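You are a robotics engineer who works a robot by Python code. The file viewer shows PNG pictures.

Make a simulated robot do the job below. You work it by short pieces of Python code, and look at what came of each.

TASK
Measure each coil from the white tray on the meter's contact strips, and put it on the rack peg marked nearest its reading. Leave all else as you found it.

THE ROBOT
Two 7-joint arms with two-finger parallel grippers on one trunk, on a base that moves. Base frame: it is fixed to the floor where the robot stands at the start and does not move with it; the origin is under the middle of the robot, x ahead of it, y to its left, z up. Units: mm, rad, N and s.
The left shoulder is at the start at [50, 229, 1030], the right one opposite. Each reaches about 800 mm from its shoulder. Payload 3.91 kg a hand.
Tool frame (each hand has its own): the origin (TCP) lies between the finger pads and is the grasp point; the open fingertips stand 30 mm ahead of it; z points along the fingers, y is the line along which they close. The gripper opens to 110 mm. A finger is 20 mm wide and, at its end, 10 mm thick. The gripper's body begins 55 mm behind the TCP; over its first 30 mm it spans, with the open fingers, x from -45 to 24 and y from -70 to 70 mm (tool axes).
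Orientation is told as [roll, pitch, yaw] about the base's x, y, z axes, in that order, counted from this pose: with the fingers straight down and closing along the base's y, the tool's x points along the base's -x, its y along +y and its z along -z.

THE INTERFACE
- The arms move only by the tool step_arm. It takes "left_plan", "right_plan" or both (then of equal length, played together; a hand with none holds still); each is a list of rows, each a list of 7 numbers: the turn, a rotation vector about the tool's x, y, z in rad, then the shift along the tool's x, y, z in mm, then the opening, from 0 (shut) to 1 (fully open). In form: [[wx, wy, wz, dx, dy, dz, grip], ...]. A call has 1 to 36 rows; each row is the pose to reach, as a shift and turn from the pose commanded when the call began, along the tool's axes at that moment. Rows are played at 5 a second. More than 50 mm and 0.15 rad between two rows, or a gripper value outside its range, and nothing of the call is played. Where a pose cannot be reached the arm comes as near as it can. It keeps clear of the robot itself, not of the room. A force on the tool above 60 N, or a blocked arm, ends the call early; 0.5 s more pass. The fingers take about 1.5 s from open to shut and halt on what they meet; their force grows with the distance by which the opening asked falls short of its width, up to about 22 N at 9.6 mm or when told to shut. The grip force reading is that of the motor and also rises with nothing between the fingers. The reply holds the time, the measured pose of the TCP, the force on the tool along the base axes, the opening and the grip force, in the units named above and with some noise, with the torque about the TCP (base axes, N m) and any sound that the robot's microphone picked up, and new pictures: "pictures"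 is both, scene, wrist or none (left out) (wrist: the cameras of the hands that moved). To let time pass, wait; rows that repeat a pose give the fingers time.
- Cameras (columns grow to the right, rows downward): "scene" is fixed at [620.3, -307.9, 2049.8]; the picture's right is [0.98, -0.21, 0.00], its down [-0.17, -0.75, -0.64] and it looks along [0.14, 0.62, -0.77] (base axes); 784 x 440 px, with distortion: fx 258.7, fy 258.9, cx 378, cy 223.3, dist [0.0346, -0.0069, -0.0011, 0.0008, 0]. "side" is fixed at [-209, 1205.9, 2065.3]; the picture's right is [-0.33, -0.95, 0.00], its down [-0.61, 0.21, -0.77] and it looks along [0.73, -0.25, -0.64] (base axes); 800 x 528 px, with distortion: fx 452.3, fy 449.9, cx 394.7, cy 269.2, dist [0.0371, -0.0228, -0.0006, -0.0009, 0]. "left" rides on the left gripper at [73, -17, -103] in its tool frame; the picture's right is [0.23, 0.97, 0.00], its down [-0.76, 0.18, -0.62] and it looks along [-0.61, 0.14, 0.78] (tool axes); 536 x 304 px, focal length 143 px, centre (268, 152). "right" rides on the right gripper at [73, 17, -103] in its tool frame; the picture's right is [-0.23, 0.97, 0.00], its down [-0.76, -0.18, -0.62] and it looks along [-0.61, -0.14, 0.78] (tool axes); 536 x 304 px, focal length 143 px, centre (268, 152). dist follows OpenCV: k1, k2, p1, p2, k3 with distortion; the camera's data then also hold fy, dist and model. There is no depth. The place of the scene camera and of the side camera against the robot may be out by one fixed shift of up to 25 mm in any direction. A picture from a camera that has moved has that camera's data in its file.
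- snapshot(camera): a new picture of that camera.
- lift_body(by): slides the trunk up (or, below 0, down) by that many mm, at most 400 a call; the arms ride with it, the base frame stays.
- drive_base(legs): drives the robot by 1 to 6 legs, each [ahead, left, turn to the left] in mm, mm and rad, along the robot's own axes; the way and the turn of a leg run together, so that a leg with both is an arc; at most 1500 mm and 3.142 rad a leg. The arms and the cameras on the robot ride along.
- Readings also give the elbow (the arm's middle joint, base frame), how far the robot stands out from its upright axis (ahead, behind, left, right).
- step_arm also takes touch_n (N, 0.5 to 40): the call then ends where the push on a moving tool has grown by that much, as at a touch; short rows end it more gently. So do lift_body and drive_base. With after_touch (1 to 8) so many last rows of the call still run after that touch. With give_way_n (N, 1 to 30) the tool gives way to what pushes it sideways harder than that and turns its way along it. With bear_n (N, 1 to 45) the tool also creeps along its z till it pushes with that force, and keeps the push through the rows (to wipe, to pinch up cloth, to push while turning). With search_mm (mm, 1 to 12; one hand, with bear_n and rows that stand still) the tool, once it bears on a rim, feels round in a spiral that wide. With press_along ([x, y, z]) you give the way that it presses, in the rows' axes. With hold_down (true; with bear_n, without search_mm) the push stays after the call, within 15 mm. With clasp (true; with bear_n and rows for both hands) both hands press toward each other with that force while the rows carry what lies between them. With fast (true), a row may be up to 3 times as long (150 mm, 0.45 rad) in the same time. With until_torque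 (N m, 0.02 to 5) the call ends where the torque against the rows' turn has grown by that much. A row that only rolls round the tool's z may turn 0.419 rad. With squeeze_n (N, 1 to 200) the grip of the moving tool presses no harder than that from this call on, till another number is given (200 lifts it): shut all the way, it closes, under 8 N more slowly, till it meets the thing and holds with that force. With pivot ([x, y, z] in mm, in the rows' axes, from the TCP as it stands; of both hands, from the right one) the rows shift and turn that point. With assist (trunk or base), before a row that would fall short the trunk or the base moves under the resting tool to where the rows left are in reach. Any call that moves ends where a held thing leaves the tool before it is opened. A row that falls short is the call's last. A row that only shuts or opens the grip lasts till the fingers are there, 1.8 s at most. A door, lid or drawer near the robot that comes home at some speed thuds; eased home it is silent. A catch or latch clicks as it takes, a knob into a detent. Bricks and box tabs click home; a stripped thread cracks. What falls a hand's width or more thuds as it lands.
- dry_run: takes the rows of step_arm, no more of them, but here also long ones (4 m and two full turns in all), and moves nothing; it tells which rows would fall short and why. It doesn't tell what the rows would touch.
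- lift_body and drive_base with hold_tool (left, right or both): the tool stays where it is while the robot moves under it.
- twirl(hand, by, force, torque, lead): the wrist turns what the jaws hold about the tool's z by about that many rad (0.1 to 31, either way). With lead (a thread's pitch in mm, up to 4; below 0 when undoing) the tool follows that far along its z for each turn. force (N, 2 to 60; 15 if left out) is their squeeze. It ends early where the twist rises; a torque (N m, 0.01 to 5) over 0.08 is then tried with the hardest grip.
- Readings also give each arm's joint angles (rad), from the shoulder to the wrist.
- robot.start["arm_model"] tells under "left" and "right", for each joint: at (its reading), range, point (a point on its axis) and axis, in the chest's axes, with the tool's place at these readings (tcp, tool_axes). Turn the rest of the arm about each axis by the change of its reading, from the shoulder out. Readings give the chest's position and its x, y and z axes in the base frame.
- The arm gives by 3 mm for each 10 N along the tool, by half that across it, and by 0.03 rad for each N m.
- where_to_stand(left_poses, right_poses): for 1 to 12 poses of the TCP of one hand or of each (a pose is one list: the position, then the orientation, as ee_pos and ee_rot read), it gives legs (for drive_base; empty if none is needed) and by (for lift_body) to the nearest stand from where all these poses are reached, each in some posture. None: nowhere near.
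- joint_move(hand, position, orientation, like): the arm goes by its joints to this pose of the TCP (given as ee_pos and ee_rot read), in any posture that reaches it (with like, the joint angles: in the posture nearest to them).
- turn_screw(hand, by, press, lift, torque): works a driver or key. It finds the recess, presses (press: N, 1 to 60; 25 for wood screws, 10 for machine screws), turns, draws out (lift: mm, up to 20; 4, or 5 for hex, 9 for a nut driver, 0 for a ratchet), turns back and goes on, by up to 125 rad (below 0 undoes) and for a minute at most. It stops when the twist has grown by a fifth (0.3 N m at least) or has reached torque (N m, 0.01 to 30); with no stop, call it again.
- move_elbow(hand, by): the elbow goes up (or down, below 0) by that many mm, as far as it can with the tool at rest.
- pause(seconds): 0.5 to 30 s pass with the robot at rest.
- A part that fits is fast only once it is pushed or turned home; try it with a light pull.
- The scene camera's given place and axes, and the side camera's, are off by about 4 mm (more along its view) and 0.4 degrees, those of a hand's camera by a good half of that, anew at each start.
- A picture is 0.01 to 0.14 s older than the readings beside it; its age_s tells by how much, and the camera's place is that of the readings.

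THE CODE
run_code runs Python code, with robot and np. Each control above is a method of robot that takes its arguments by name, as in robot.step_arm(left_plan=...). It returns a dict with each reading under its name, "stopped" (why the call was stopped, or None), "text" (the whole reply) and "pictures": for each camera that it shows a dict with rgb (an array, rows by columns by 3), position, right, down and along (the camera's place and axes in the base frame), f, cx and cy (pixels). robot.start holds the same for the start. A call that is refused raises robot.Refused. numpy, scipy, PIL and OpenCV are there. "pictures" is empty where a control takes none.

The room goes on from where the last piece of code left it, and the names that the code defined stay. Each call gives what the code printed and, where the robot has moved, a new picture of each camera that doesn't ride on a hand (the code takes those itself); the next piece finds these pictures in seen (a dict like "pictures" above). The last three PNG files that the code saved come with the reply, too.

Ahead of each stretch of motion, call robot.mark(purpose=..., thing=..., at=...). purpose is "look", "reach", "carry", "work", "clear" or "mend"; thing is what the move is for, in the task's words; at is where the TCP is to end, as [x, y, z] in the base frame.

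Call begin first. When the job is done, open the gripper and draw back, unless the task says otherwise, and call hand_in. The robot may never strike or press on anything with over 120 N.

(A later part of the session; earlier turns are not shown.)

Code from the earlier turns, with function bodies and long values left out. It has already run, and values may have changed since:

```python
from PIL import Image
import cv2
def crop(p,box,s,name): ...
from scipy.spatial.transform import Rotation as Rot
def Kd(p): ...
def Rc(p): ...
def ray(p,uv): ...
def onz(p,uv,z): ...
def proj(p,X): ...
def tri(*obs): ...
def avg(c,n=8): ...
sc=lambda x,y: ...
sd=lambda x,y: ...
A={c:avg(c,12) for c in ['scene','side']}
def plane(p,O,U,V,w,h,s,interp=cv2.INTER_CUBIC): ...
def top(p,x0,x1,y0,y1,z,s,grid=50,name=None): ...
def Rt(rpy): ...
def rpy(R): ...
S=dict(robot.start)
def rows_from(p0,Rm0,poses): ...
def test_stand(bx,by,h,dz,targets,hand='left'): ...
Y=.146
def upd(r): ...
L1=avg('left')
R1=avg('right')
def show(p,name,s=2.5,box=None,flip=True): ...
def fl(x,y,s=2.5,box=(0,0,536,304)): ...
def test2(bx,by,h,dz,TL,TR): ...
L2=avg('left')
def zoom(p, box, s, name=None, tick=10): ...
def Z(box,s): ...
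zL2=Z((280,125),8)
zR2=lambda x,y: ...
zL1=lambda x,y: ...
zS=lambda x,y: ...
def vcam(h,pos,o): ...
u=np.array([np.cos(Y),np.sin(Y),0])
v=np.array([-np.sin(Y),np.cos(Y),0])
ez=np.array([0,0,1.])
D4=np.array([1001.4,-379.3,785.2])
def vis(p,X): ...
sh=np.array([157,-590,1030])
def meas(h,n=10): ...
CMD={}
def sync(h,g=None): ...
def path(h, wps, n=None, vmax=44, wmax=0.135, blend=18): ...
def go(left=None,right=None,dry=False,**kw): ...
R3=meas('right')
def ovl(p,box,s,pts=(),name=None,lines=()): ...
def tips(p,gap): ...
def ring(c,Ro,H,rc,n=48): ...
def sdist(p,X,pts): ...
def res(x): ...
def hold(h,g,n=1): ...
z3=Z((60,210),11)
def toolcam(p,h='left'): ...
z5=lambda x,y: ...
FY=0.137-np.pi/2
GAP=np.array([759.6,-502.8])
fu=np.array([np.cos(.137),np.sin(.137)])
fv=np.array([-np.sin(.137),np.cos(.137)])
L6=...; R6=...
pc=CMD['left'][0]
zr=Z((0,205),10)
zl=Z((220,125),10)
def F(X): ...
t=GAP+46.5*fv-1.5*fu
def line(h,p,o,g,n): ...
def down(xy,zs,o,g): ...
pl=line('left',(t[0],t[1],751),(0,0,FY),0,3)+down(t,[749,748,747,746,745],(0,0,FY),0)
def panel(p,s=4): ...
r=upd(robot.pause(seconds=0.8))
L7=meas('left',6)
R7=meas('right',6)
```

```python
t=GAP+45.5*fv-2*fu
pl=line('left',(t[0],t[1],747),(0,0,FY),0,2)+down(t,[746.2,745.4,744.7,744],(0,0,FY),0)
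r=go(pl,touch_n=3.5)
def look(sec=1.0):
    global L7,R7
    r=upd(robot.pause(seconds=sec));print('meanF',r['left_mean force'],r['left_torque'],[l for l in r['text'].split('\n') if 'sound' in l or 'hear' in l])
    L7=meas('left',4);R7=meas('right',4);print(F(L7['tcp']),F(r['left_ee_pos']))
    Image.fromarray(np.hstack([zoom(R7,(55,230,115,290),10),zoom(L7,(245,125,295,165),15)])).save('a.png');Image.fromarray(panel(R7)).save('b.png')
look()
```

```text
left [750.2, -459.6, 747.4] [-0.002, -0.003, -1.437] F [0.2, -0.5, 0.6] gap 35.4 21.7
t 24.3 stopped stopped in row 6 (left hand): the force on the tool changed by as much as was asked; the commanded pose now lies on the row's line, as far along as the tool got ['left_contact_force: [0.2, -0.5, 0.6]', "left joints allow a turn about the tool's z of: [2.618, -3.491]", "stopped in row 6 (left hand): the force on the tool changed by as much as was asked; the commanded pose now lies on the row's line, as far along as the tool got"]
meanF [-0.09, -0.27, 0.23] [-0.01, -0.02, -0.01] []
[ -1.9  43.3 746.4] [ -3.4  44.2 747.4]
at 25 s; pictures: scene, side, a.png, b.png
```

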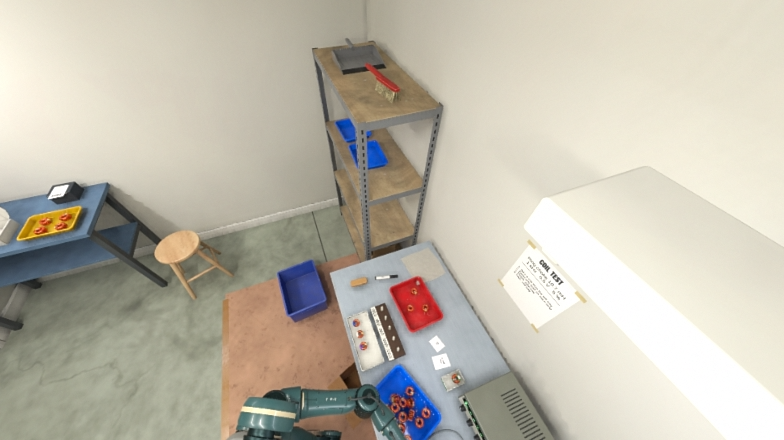

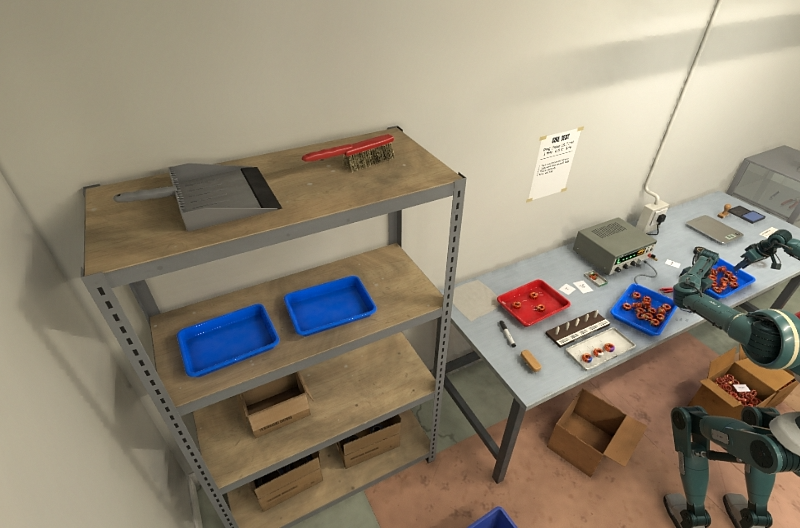

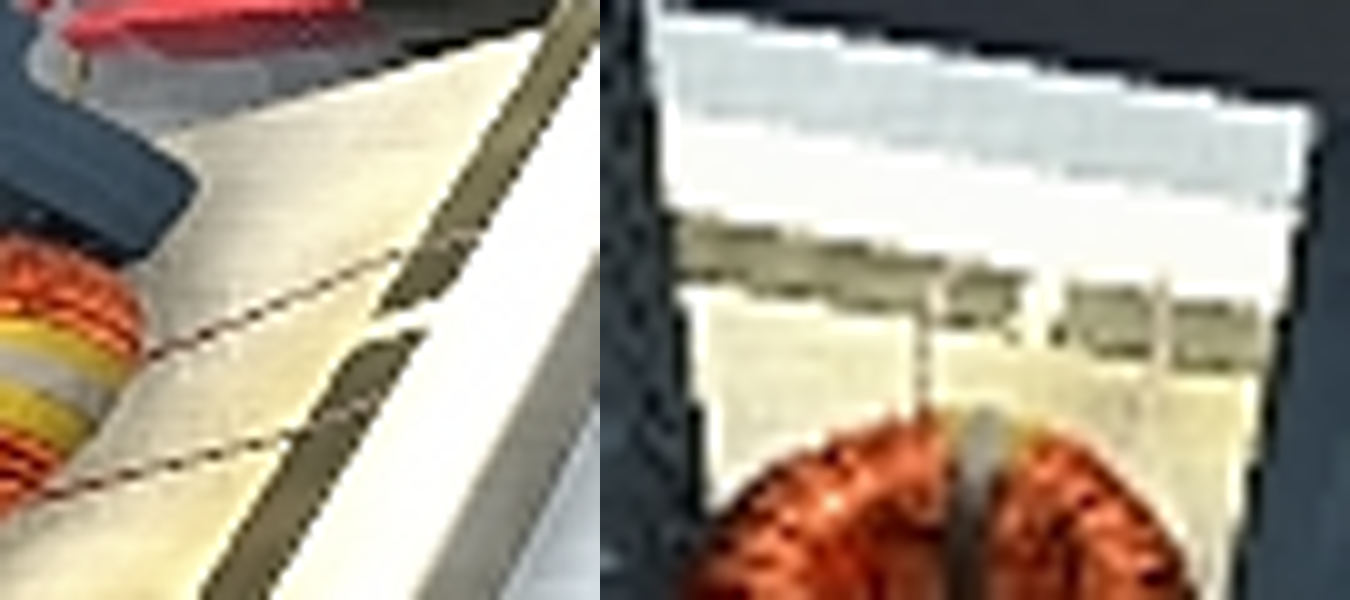

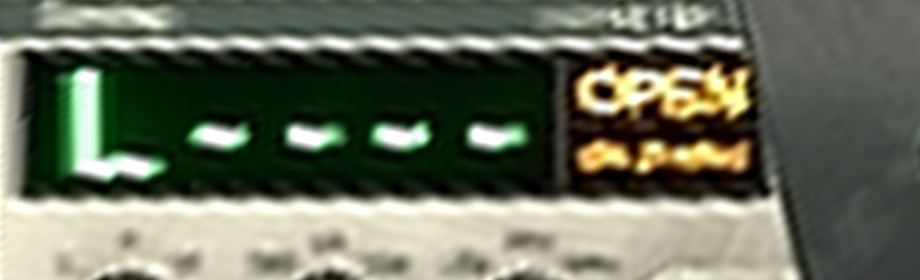

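```python
r=go(hold('left',0,5),bear_n=3,hold_down=True)
look(0.6)
```

```text
left [750.2, -459.5, 747.4] [-0.002, -0.003, -1.437] F [-0.5, 0.9, 1.2] gap 35.4 21.8
t 26.4 stopped None ['left_contact_force: [-0.5, 0.9, 1.2]', 'left_mean force: [-0.71, 0.53, 2.39]', 'left_still pressing with: 3', "left joints allow a turn about the tool's z of: [2.618, -3.491]"]
meanF [0.14, 0.31, 2.44] [0.06, -0.03, -0.01] []
[ -1.9  43.3 746.4] [ -3.4  44.2 747.4]
at 27 s; pictures: scene, side, a.png, b.png
```

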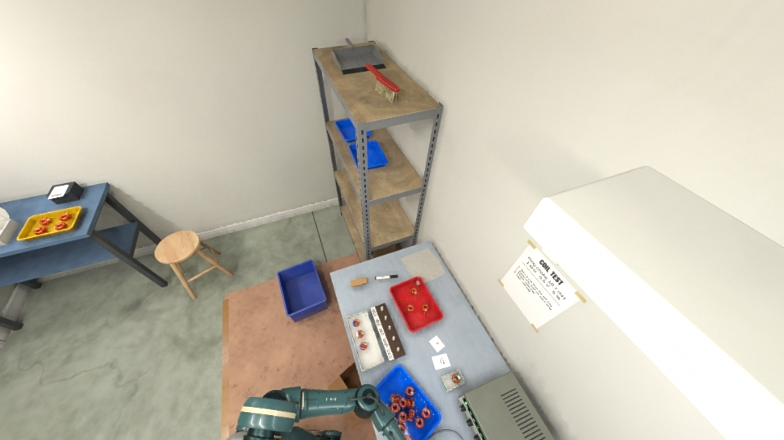

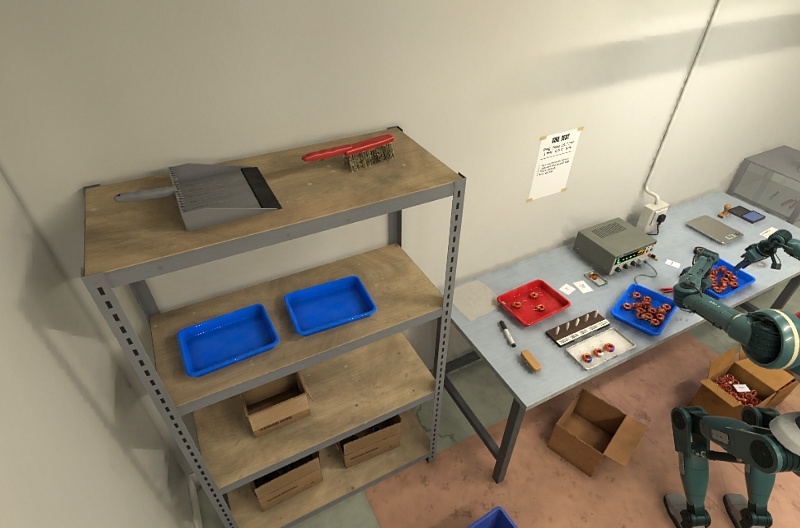

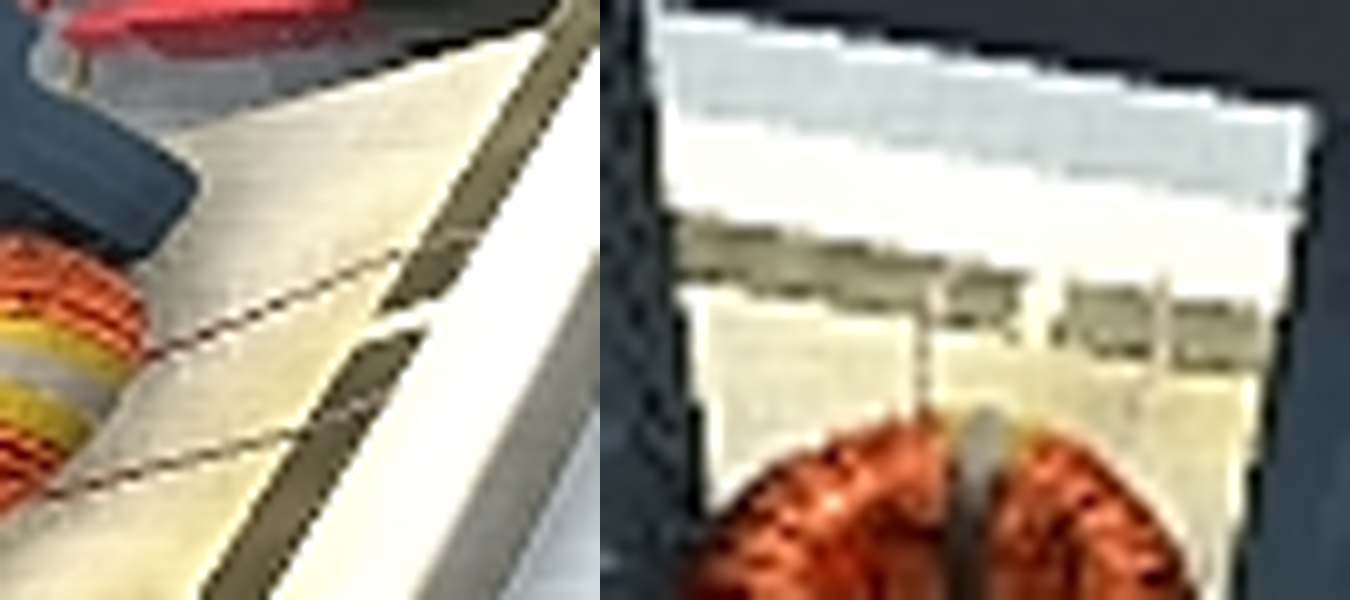

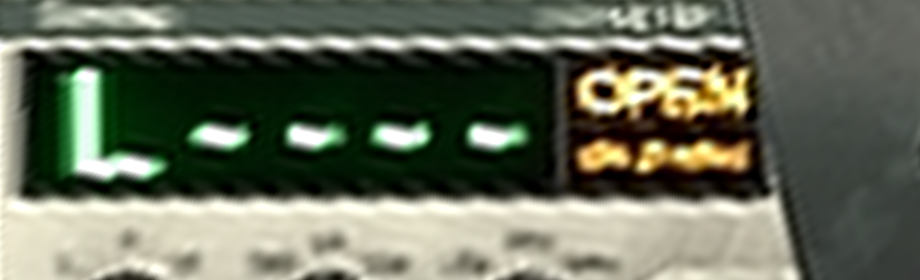

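```python
def tilt(a,n=4,piv=(-13,0,32)):
    p0,Rm0,g=CMD['left'];piv=np.array(piv,float);out=[]
    for i in range(n):
        Rm=Rm0@Rot.from_rotvec([0,a*(i+1)/n,0]).as_matrix()
        out.append((p0+Rm0@piv-Rm@piv,Rm,g))
    return out
pl=tilt(.08);print(rpy(pl[-1][1]),pl[-1][1]@[-45,0,32])
r=go(pl+pl[-1:],bear_n=3,hold_down=True)
look(0.8)
```

```text
[-0.0031622   0.07560436 -1.43785678] [  5.52696597 -42.09324522 -35.30738385]
left [751.4, -461.7, 746.5] [0.001, 0.071, -1.433] F [0.1, -0.2, 1.1] gap 35.4 21.8
t 28.3 stopped None ['left_contact_force: [0.1, -0.2, 1.1]', 'left_still pressing with: 3', "left joints allow a turn about the tool's z of: [2.618, -3.491]"]
meanF [0.01, 0.26, 1.51] [-0.04, 0.0, 0.0] []
[ -2.2  41.6 747.1] [ -2.5  41.8 746.5]
at 29 s; pictures: scene, side, a.png, b.png
```

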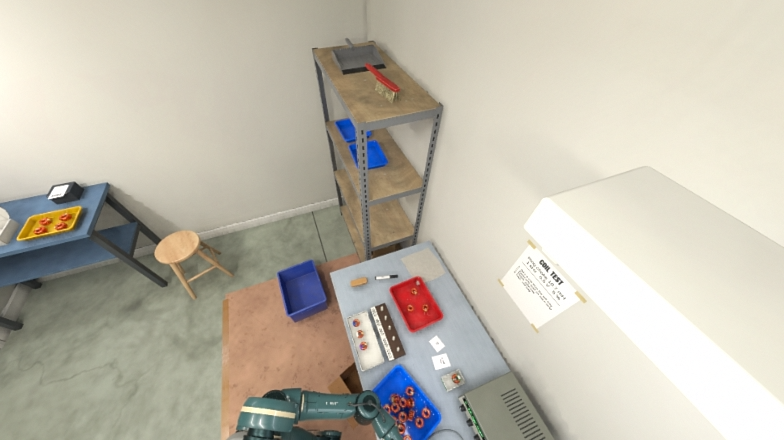

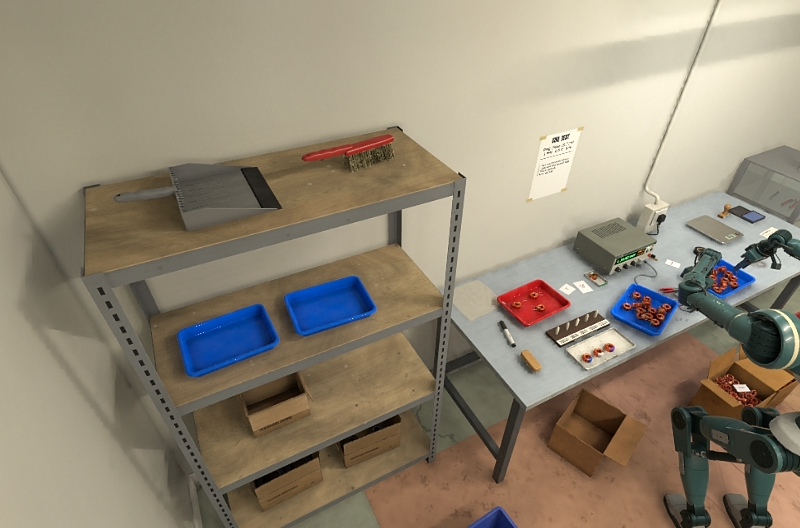

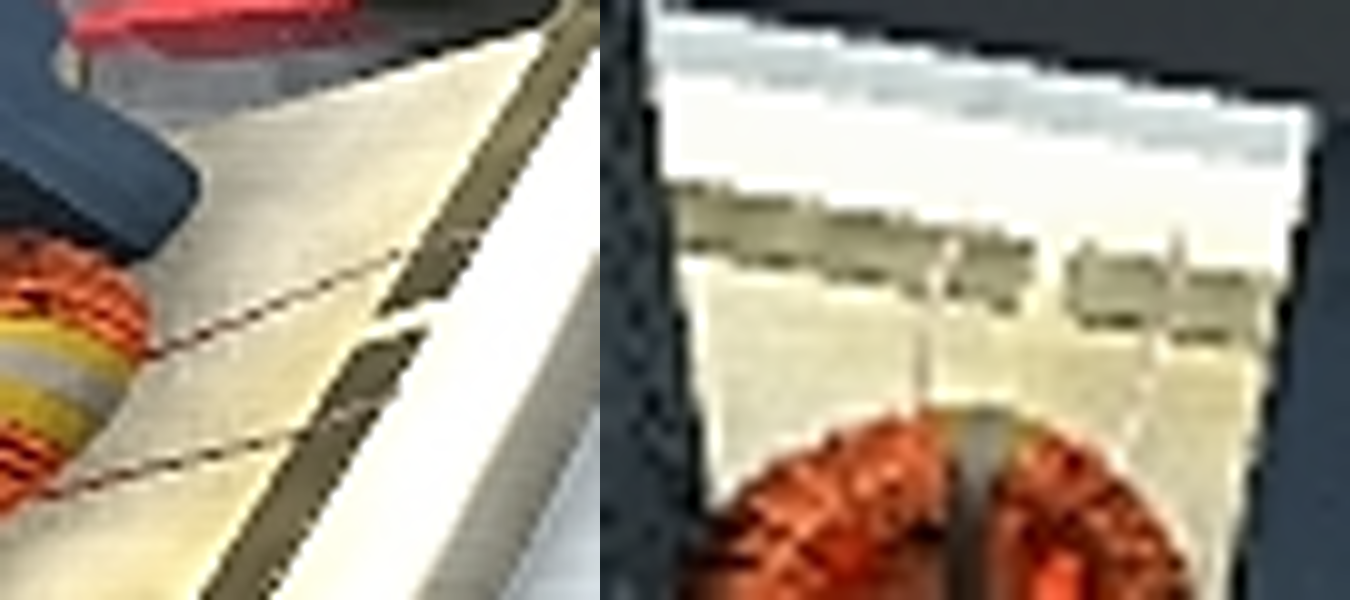

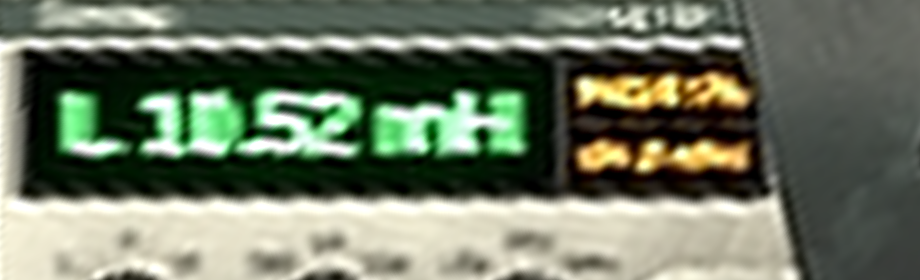

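```python
def reads(n=3,sec=.5):
    global RR
    ims=[];RR=[]
    for i in range(n):
        if i: upd(robot.pause(seconds=sec))
        p=meas('right',1);RR.append(p)
        ims.append(np.hstack([panel(p)[30:220],cv2.resize(zoom(p,(20,117,142,155),5),(610,190))]))
    Image.fromarray(np.vstack(ims)).save('c.png')
reads(4)
```

```text
at 31 s; pictures: scene, side, c.png
```

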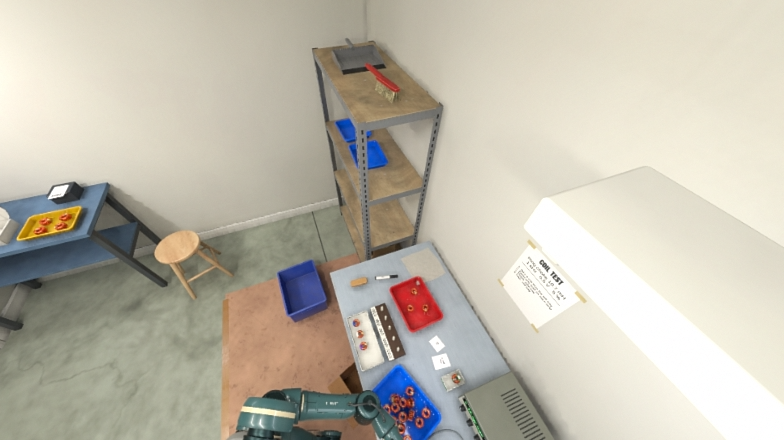

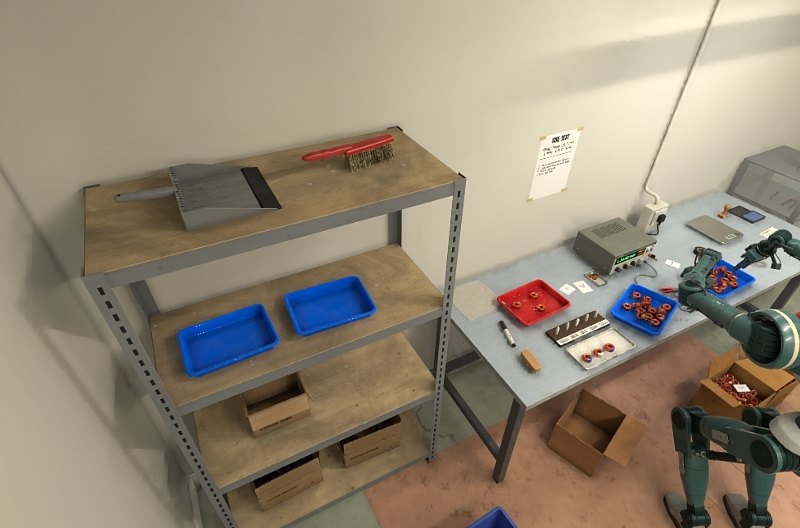

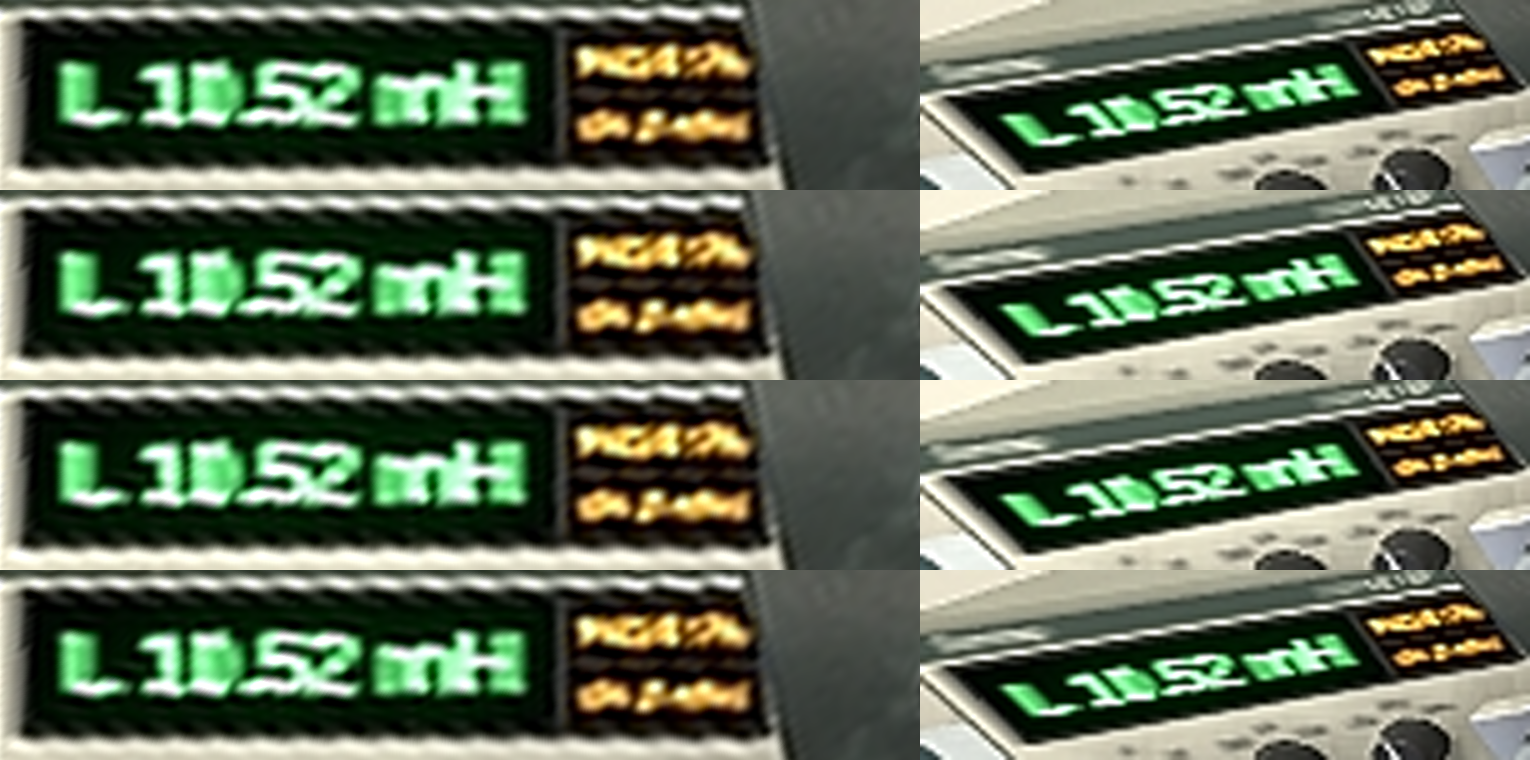

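```python
READ={'black':RR}
R8=meas('right',10)
g=R8['rgb'][::-1,::-1][122:152,30:112]
a=cv2.resize(g,None,fx=16,fy=16,interpolation=cv2.INTER_NEAREST)
Image.fromarray(a).save('a.png')
RK=np.array([732,-52.7,714.2])
ims=[plane(p,RK+280*v+35*u,-v,-u,290,45,5,cv2.INTER_LANCZOS4) for p in(L1,R1,L2,A['side'],A['scene'])]
Image.fromarray(np.vstack(ims)).save('b.png')
txt=np.array([D4+a*v+b*ez for a in(25,92) for b in(-5,13)])
p=vcam('right',CMD['right'][0],rpy(CMD['right'][1]));q=proj(p,txt);print('now',q.round(1).tolist())
for c in [((880,-660,820),(0,-1,0)),((880,-650,800),(0,-1.1,0.0)),((900,-620,810),(0,-1.2,0.0)),((900,-600,810),(0,-1.2,-0.05)),((870,-640,810),(0,-.9,0.0)),((920,-620,830),(0,-1.3,0.05))]:
    p=vcam('right',*c);q=proj(p,txt)
    print(c,p['position'].round(),q.round().tolist(),go(None,path('right',[(*c,.3)]),dry=True))
```

```text
now [[442.6, 164.3], [448.7, 171.6], [480.2, 158.0], [487.8, 165.4]]
((880, -660, 820), (0, -1, 0)) [ 754. -643.  814.] [[490.0, 71.0], [490.0, 84.0], [564.0, 53.0], [564.0, 68.0]] every row is in reach
((880, -650, 800), (0, -1.1, 0.0)) [ 755. -633.  782.] [[484.0, 78.0], [483.0, 91.0], [558.0, 62.0], [556.0, 77.0]] every row is in reach
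((900, -620, 810), (0, -1.2, 0.0)) [ 778. -603.  779.] [[482.0, 61.0], [479.0, 77.0], [566.0, 42.0], [560.0, 61.0]] every row is in reach
((900, -600, 810), (0, -1.2, -0.05)) [ 779. -577.  779.] [[481.0, 62.0], [477.0, 79.0], [576.0, 40.0], [569.0, 60.0]] every row is in reach
((870, -640, 810), (0, -0.9, 0.0)) [ 744. -623.  817.] [[463.0, 93.0], [465.0, 105.0], [528.0, 79.0], [531.0, 92.0]] every row is in reach
((920, -620, 830), (0, -1.3, 0.05)) [ 801. -609.  787.] [[498.0, 29.0], [492.0, 49.0], [590.0, 6.0], [579.0, 29.0]] every row is in reach
at 31 s; pictures: scene, side, a.png, b.png
```

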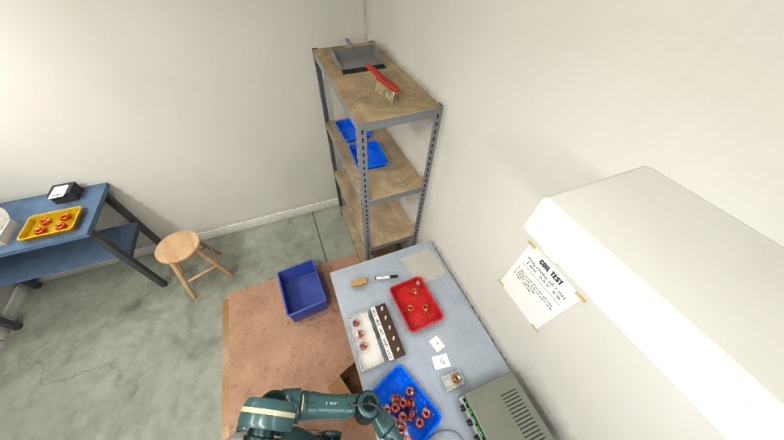

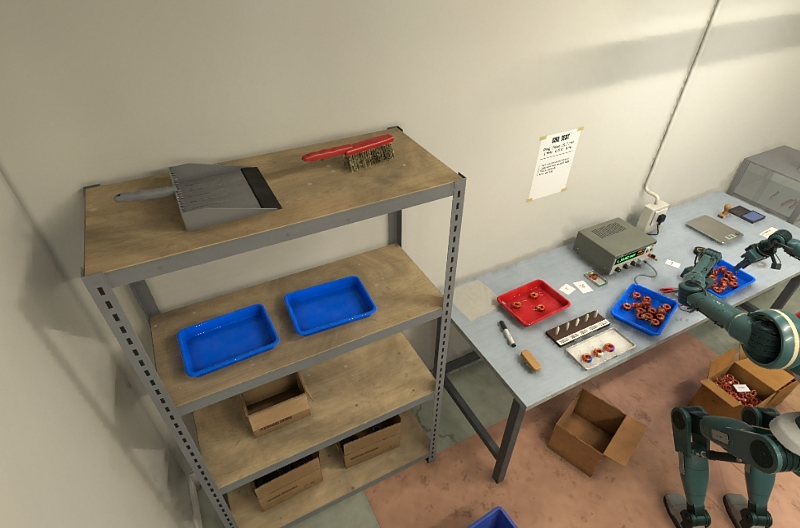

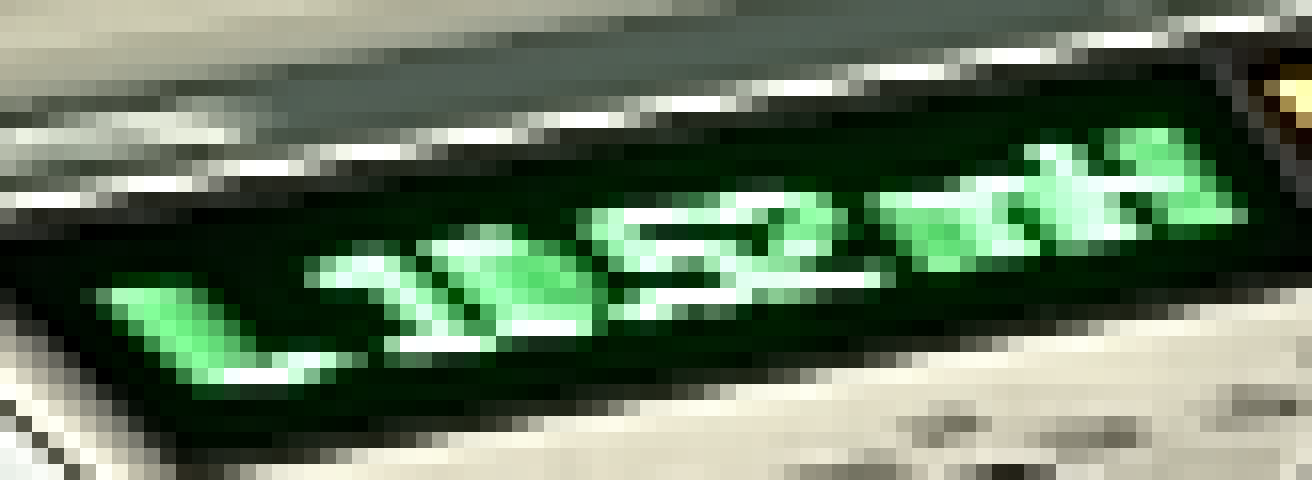

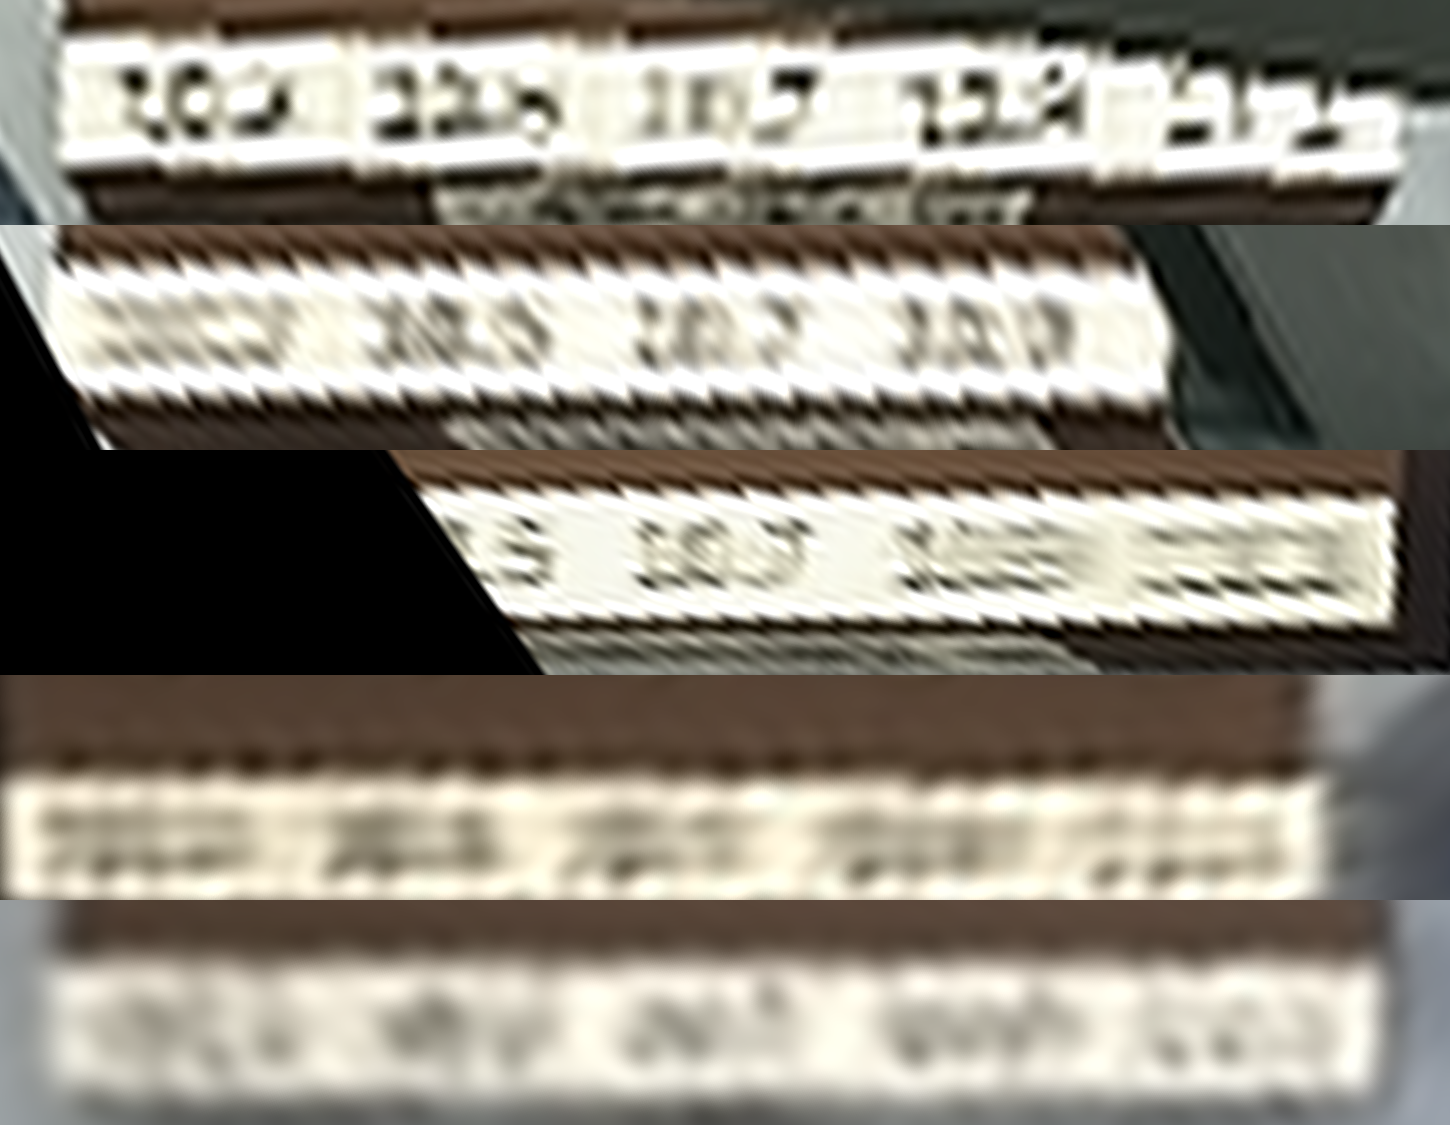

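```python
def jac(p):
    c=D4+60*v;q=proj(p,[c,c+v,c+ez]);return np.linalg.svd(np.array([q[1]-q[0],q[2]-q[0]]))[1].round(2)
print('now',jac(R8))
full=np.array([D4+a*v+b*ez for a in(-15,112) for b in(-8,16)])
res=[]
for pit in(-.9,-1.05,-1.2,-1.35):
 for yaw in(0,.1,.2,.3,.4):
  o=(0,pit,yaw);Rm=Rt(o)
  for x in range(860,960,15):
   for y in(-660,-640,-620,-600):
    for z in(810,825,840,855):
      pos=np.array([x,y,z]);w=pos-190*Rm[:,2]
      if np.linalg.norm(w-sh)>592 or (pos-70*Rm[:,2])[1]>-630: continue
      p=vcam('right',pos,o)
      if p['position'][2]<800 or vis(p,full)<3: continue
      res.append((*jac(p)[::-1],(x,y,z),o,p['position'].round().tolist()))
res.sort(reverse=True)
for r in res[:8]:print(r,go(None,path('right',[(r[2],r[3],.3)]),dry=True))
```

```text
now [0.7  0.38]
(np.float64(0.69), np.float64(0.93), (890, -640, 855), (0, -1.05, 0.1), [763.0, -636.0, 843.0]) every row is in reach
(np.float64(0.68), np.float64(0.92), (890, -640, 840), (0, -1.05, 0.1), [763.0, -636.0, 828.0]) every row is in reach
(np.float64(0.67), np.float64(0.9), (890, -640, 825), (0, -1.05, 0.1), [763.0, -636.0, 813.0]) every row is in reach
(np.float64(0.66), np.float64(1.02), (875, -640, 855), (0, -1.2, 0.1), [751.0, -635.0, 824.0]) every row is in reach
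(np.float64(0.66), np.float64(0.83), (890, -640, 855), (0, -0.9, 0.1), [763.0, -636.0, 862.0]) every row is in reach
(np.float64(0.64), np.float64(0.98), (875, -640, 840), (0, -1.2, 0.1), [751.0, -635.0, 809.0]) every row is in reach
(np.float64(0.64), np.float64(0.93), (905, -620, 855), (0, -1.2, 0.2), [782.0, -628.0, 824.0]) every row is in reach
(np.float64(0.64), np.float64(0.87), (875, -660, 855), (0, -1.05, 0.1), [748.0, -656.0, 843.0]) every row is in reach
at 31 s; pictures: scene, side
```

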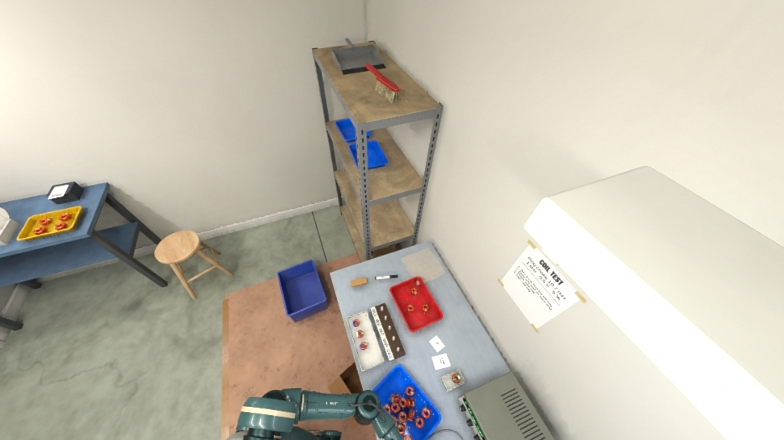

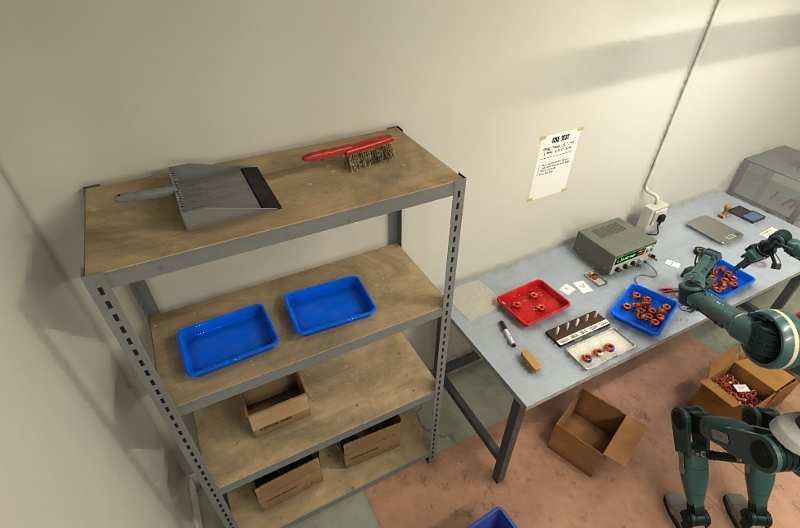

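```python
robot.mark(purpose='look',thing="the meter's reading",at=[890,-640,850])
go(None,path('right',[((890,-640,850),(0,-1.05,.1),.3)],n=10))
reads(2);print(S['left_ee_pos'],S['left_mean force'])
```

```text
right [891.5, -639.6, 850.2] [-0.003, -1.052, 0.094] F [0.5, -0.6, -0.6] gap 33.2 0.1
t 33.2 stopped None ['left_contact_force: [0.0, -0.8, 2.3]', 'left_still pressing with: 3', "right joints allow a turn about the tool's z of: [6.283, -0.349]"]
[751.4, -461.7, 746.5] [-0.23, 0.08, 2.55]
at 34 s; pictures: scene, side, c.png
```

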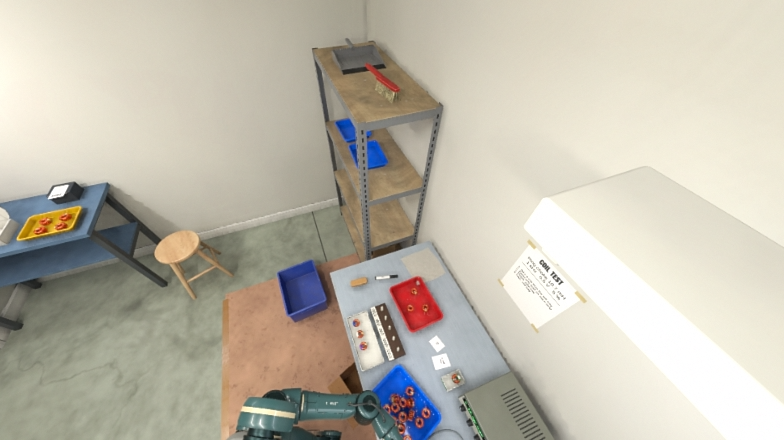

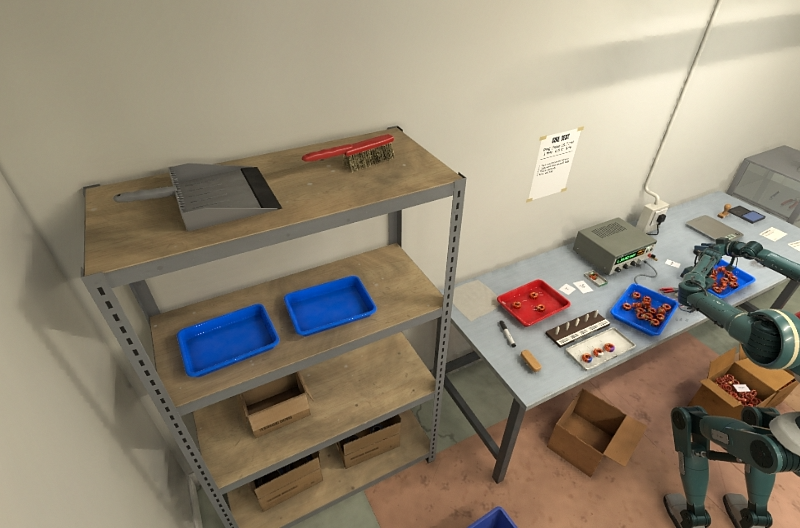

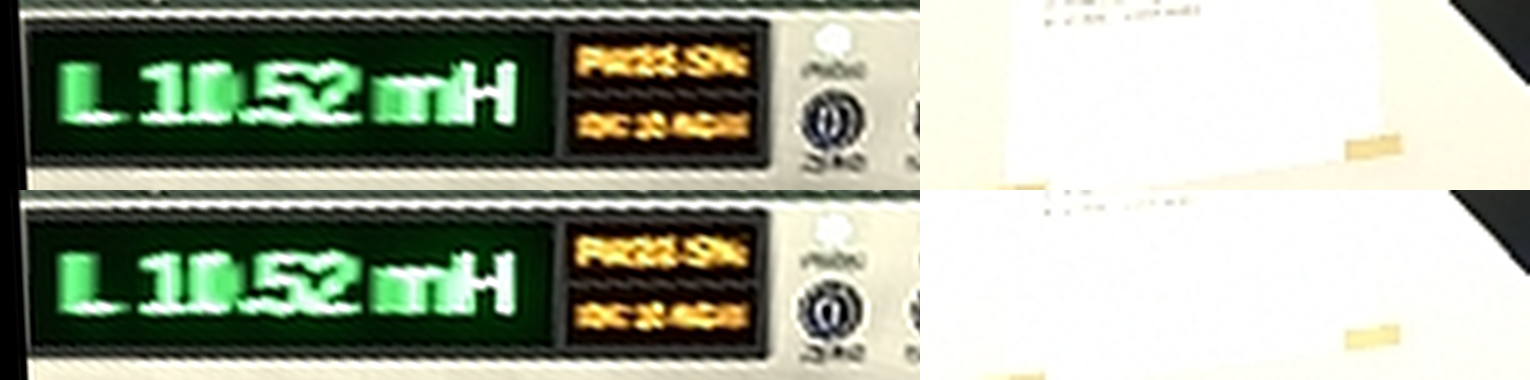

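```python
R9=meas('right',12);READ['black']=R9
zoom(R9,(0,190,190,290),8,'a.png');Image.fromarray(plane(R9,D4+125*v+40*ez,-v,-ez,270,115,5.5,cv2.INTER_LANCZOS4)).save('b.png');show(R9,'c.png',2);
```

```text
at 34 s; pictures: a.png, b.png, c.png
```

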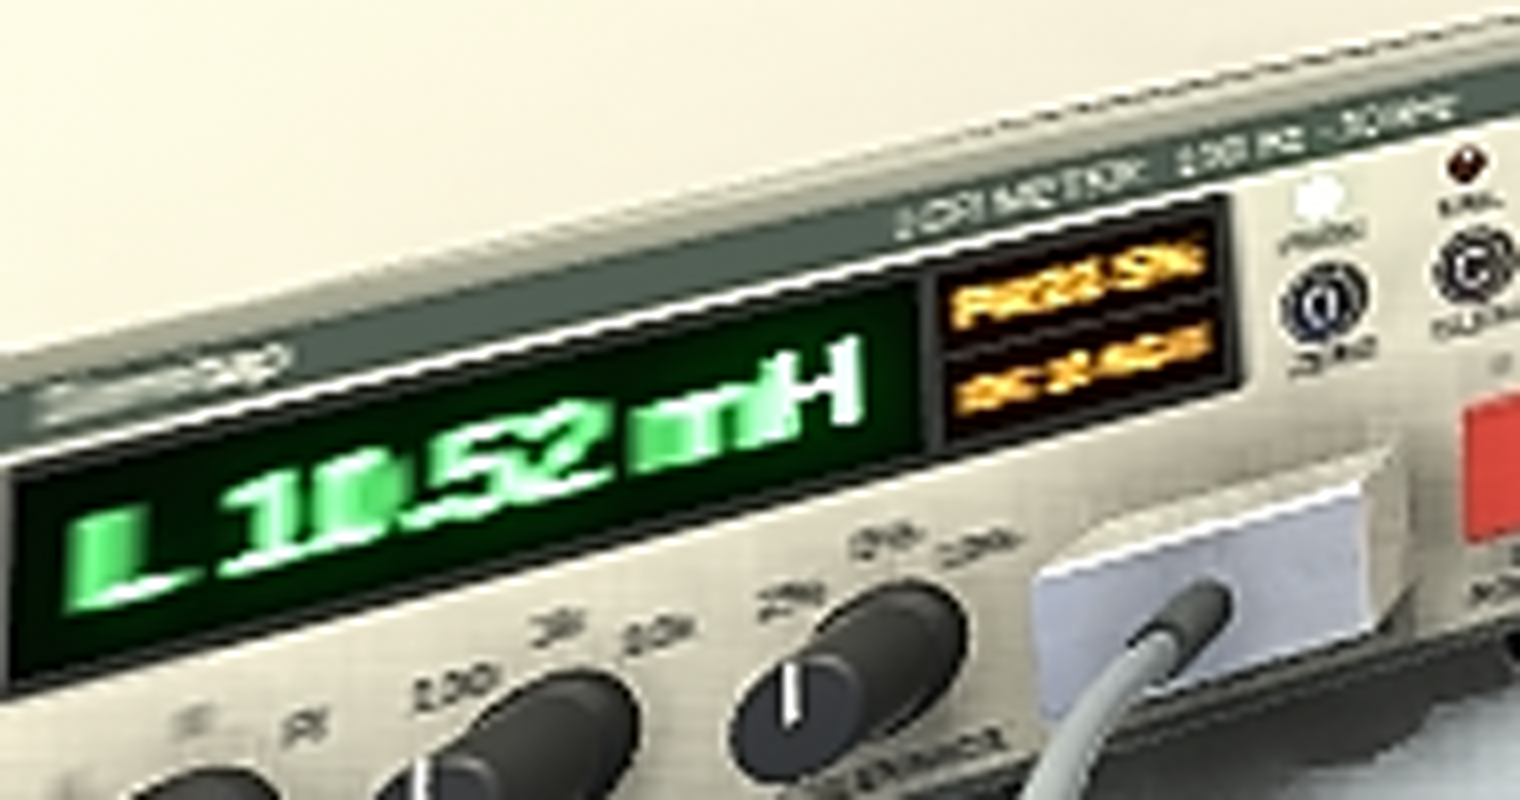

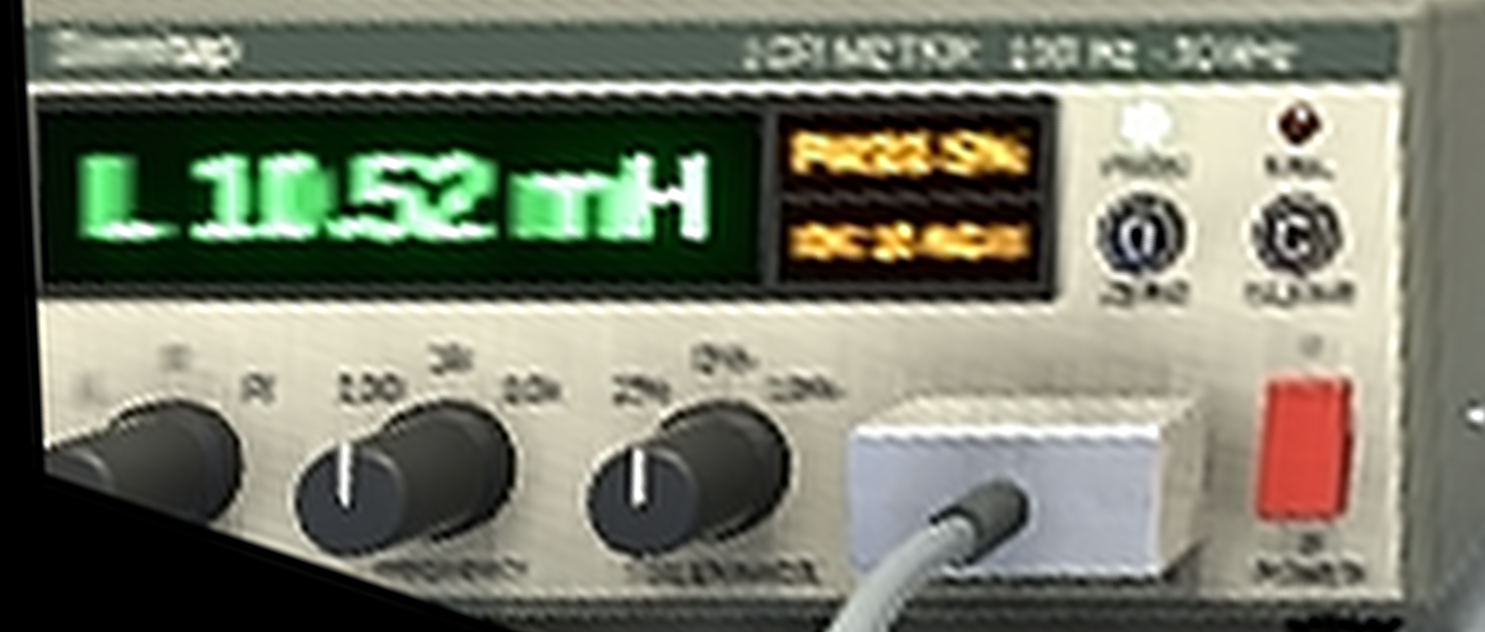

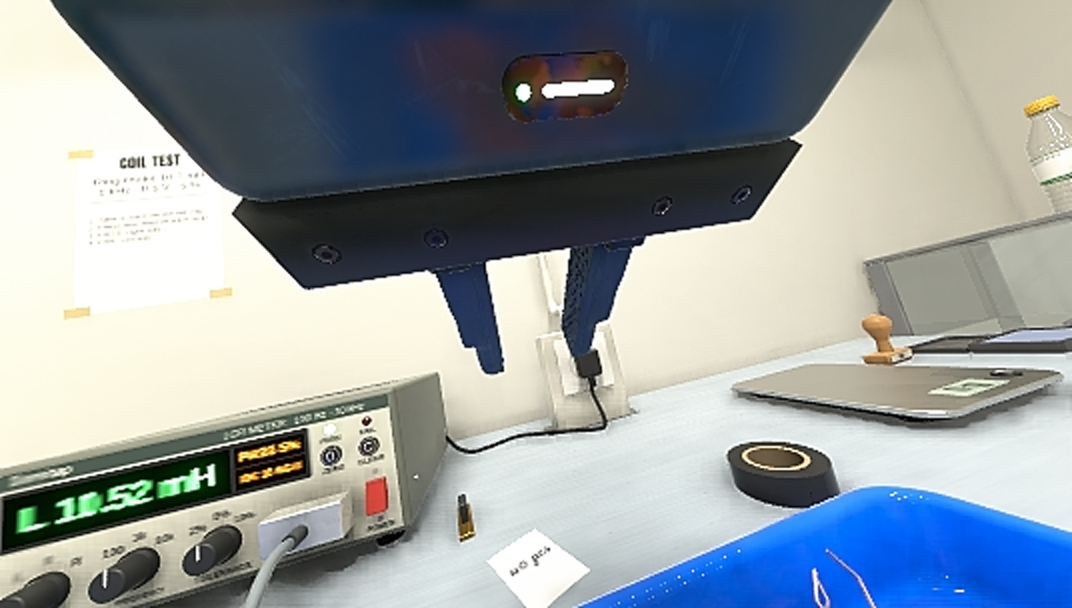

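```python
def sync(h,g=None):
    p=meas(h,1); CMD[h]=[(p['tcp']+np.array(S[h+'_ee_pos']))/2,Rt((rpy(p['Rm'])+np.array(S[h+'_ee_rot']))/2),CMD[h][2] if g is None else g]; return p
sync('left');c=CMD['left'][0]
PEG={i:np.array([770.5,91.8,0])+(3-i)*53.3*v for i in range(1,6)}
q=PEG[3]-1.1*u
pl=path('left',[((c[0],c[1]+3,822),(0,0.03,FY),0),((q[0],q[1]-15,825),(0,0,Y),0),((q[0],q[1],800),(0,0,Y),0)],n=19)
d=go(pl,dry=True);print(d)
if d.startswith('every'):
    robot.mark(purpose='carry',thing="coil with the black band to the rack peg",at=[q[0],q[1],748])
    go(pl)
    L8=meas('left');print(L8['tcp'])
    show(L8,'a.png')
    Image.fromarray(plane(L8,RK+280*v+90*u,-v,-u,290,110,5,cv2.INTER_LANCZOS4)).save('b.png')
```

```text
every row is in reach
left [768.5, 90.7, 800.9] [0.003, 0.004, 0.142] F [-0.5, -0.2, -0.5] gap 35.4 21.5
t 38.5 stopped None ['left_contact_force: [-0.5, -0.2, -0.5]', "left joints allow a turn about the tool's z of: [3.142, -2.618]"]
[769.83468296  90.64398627 801.02110885]
at 39 s; pictures: scene, side, a.png, b.png
```

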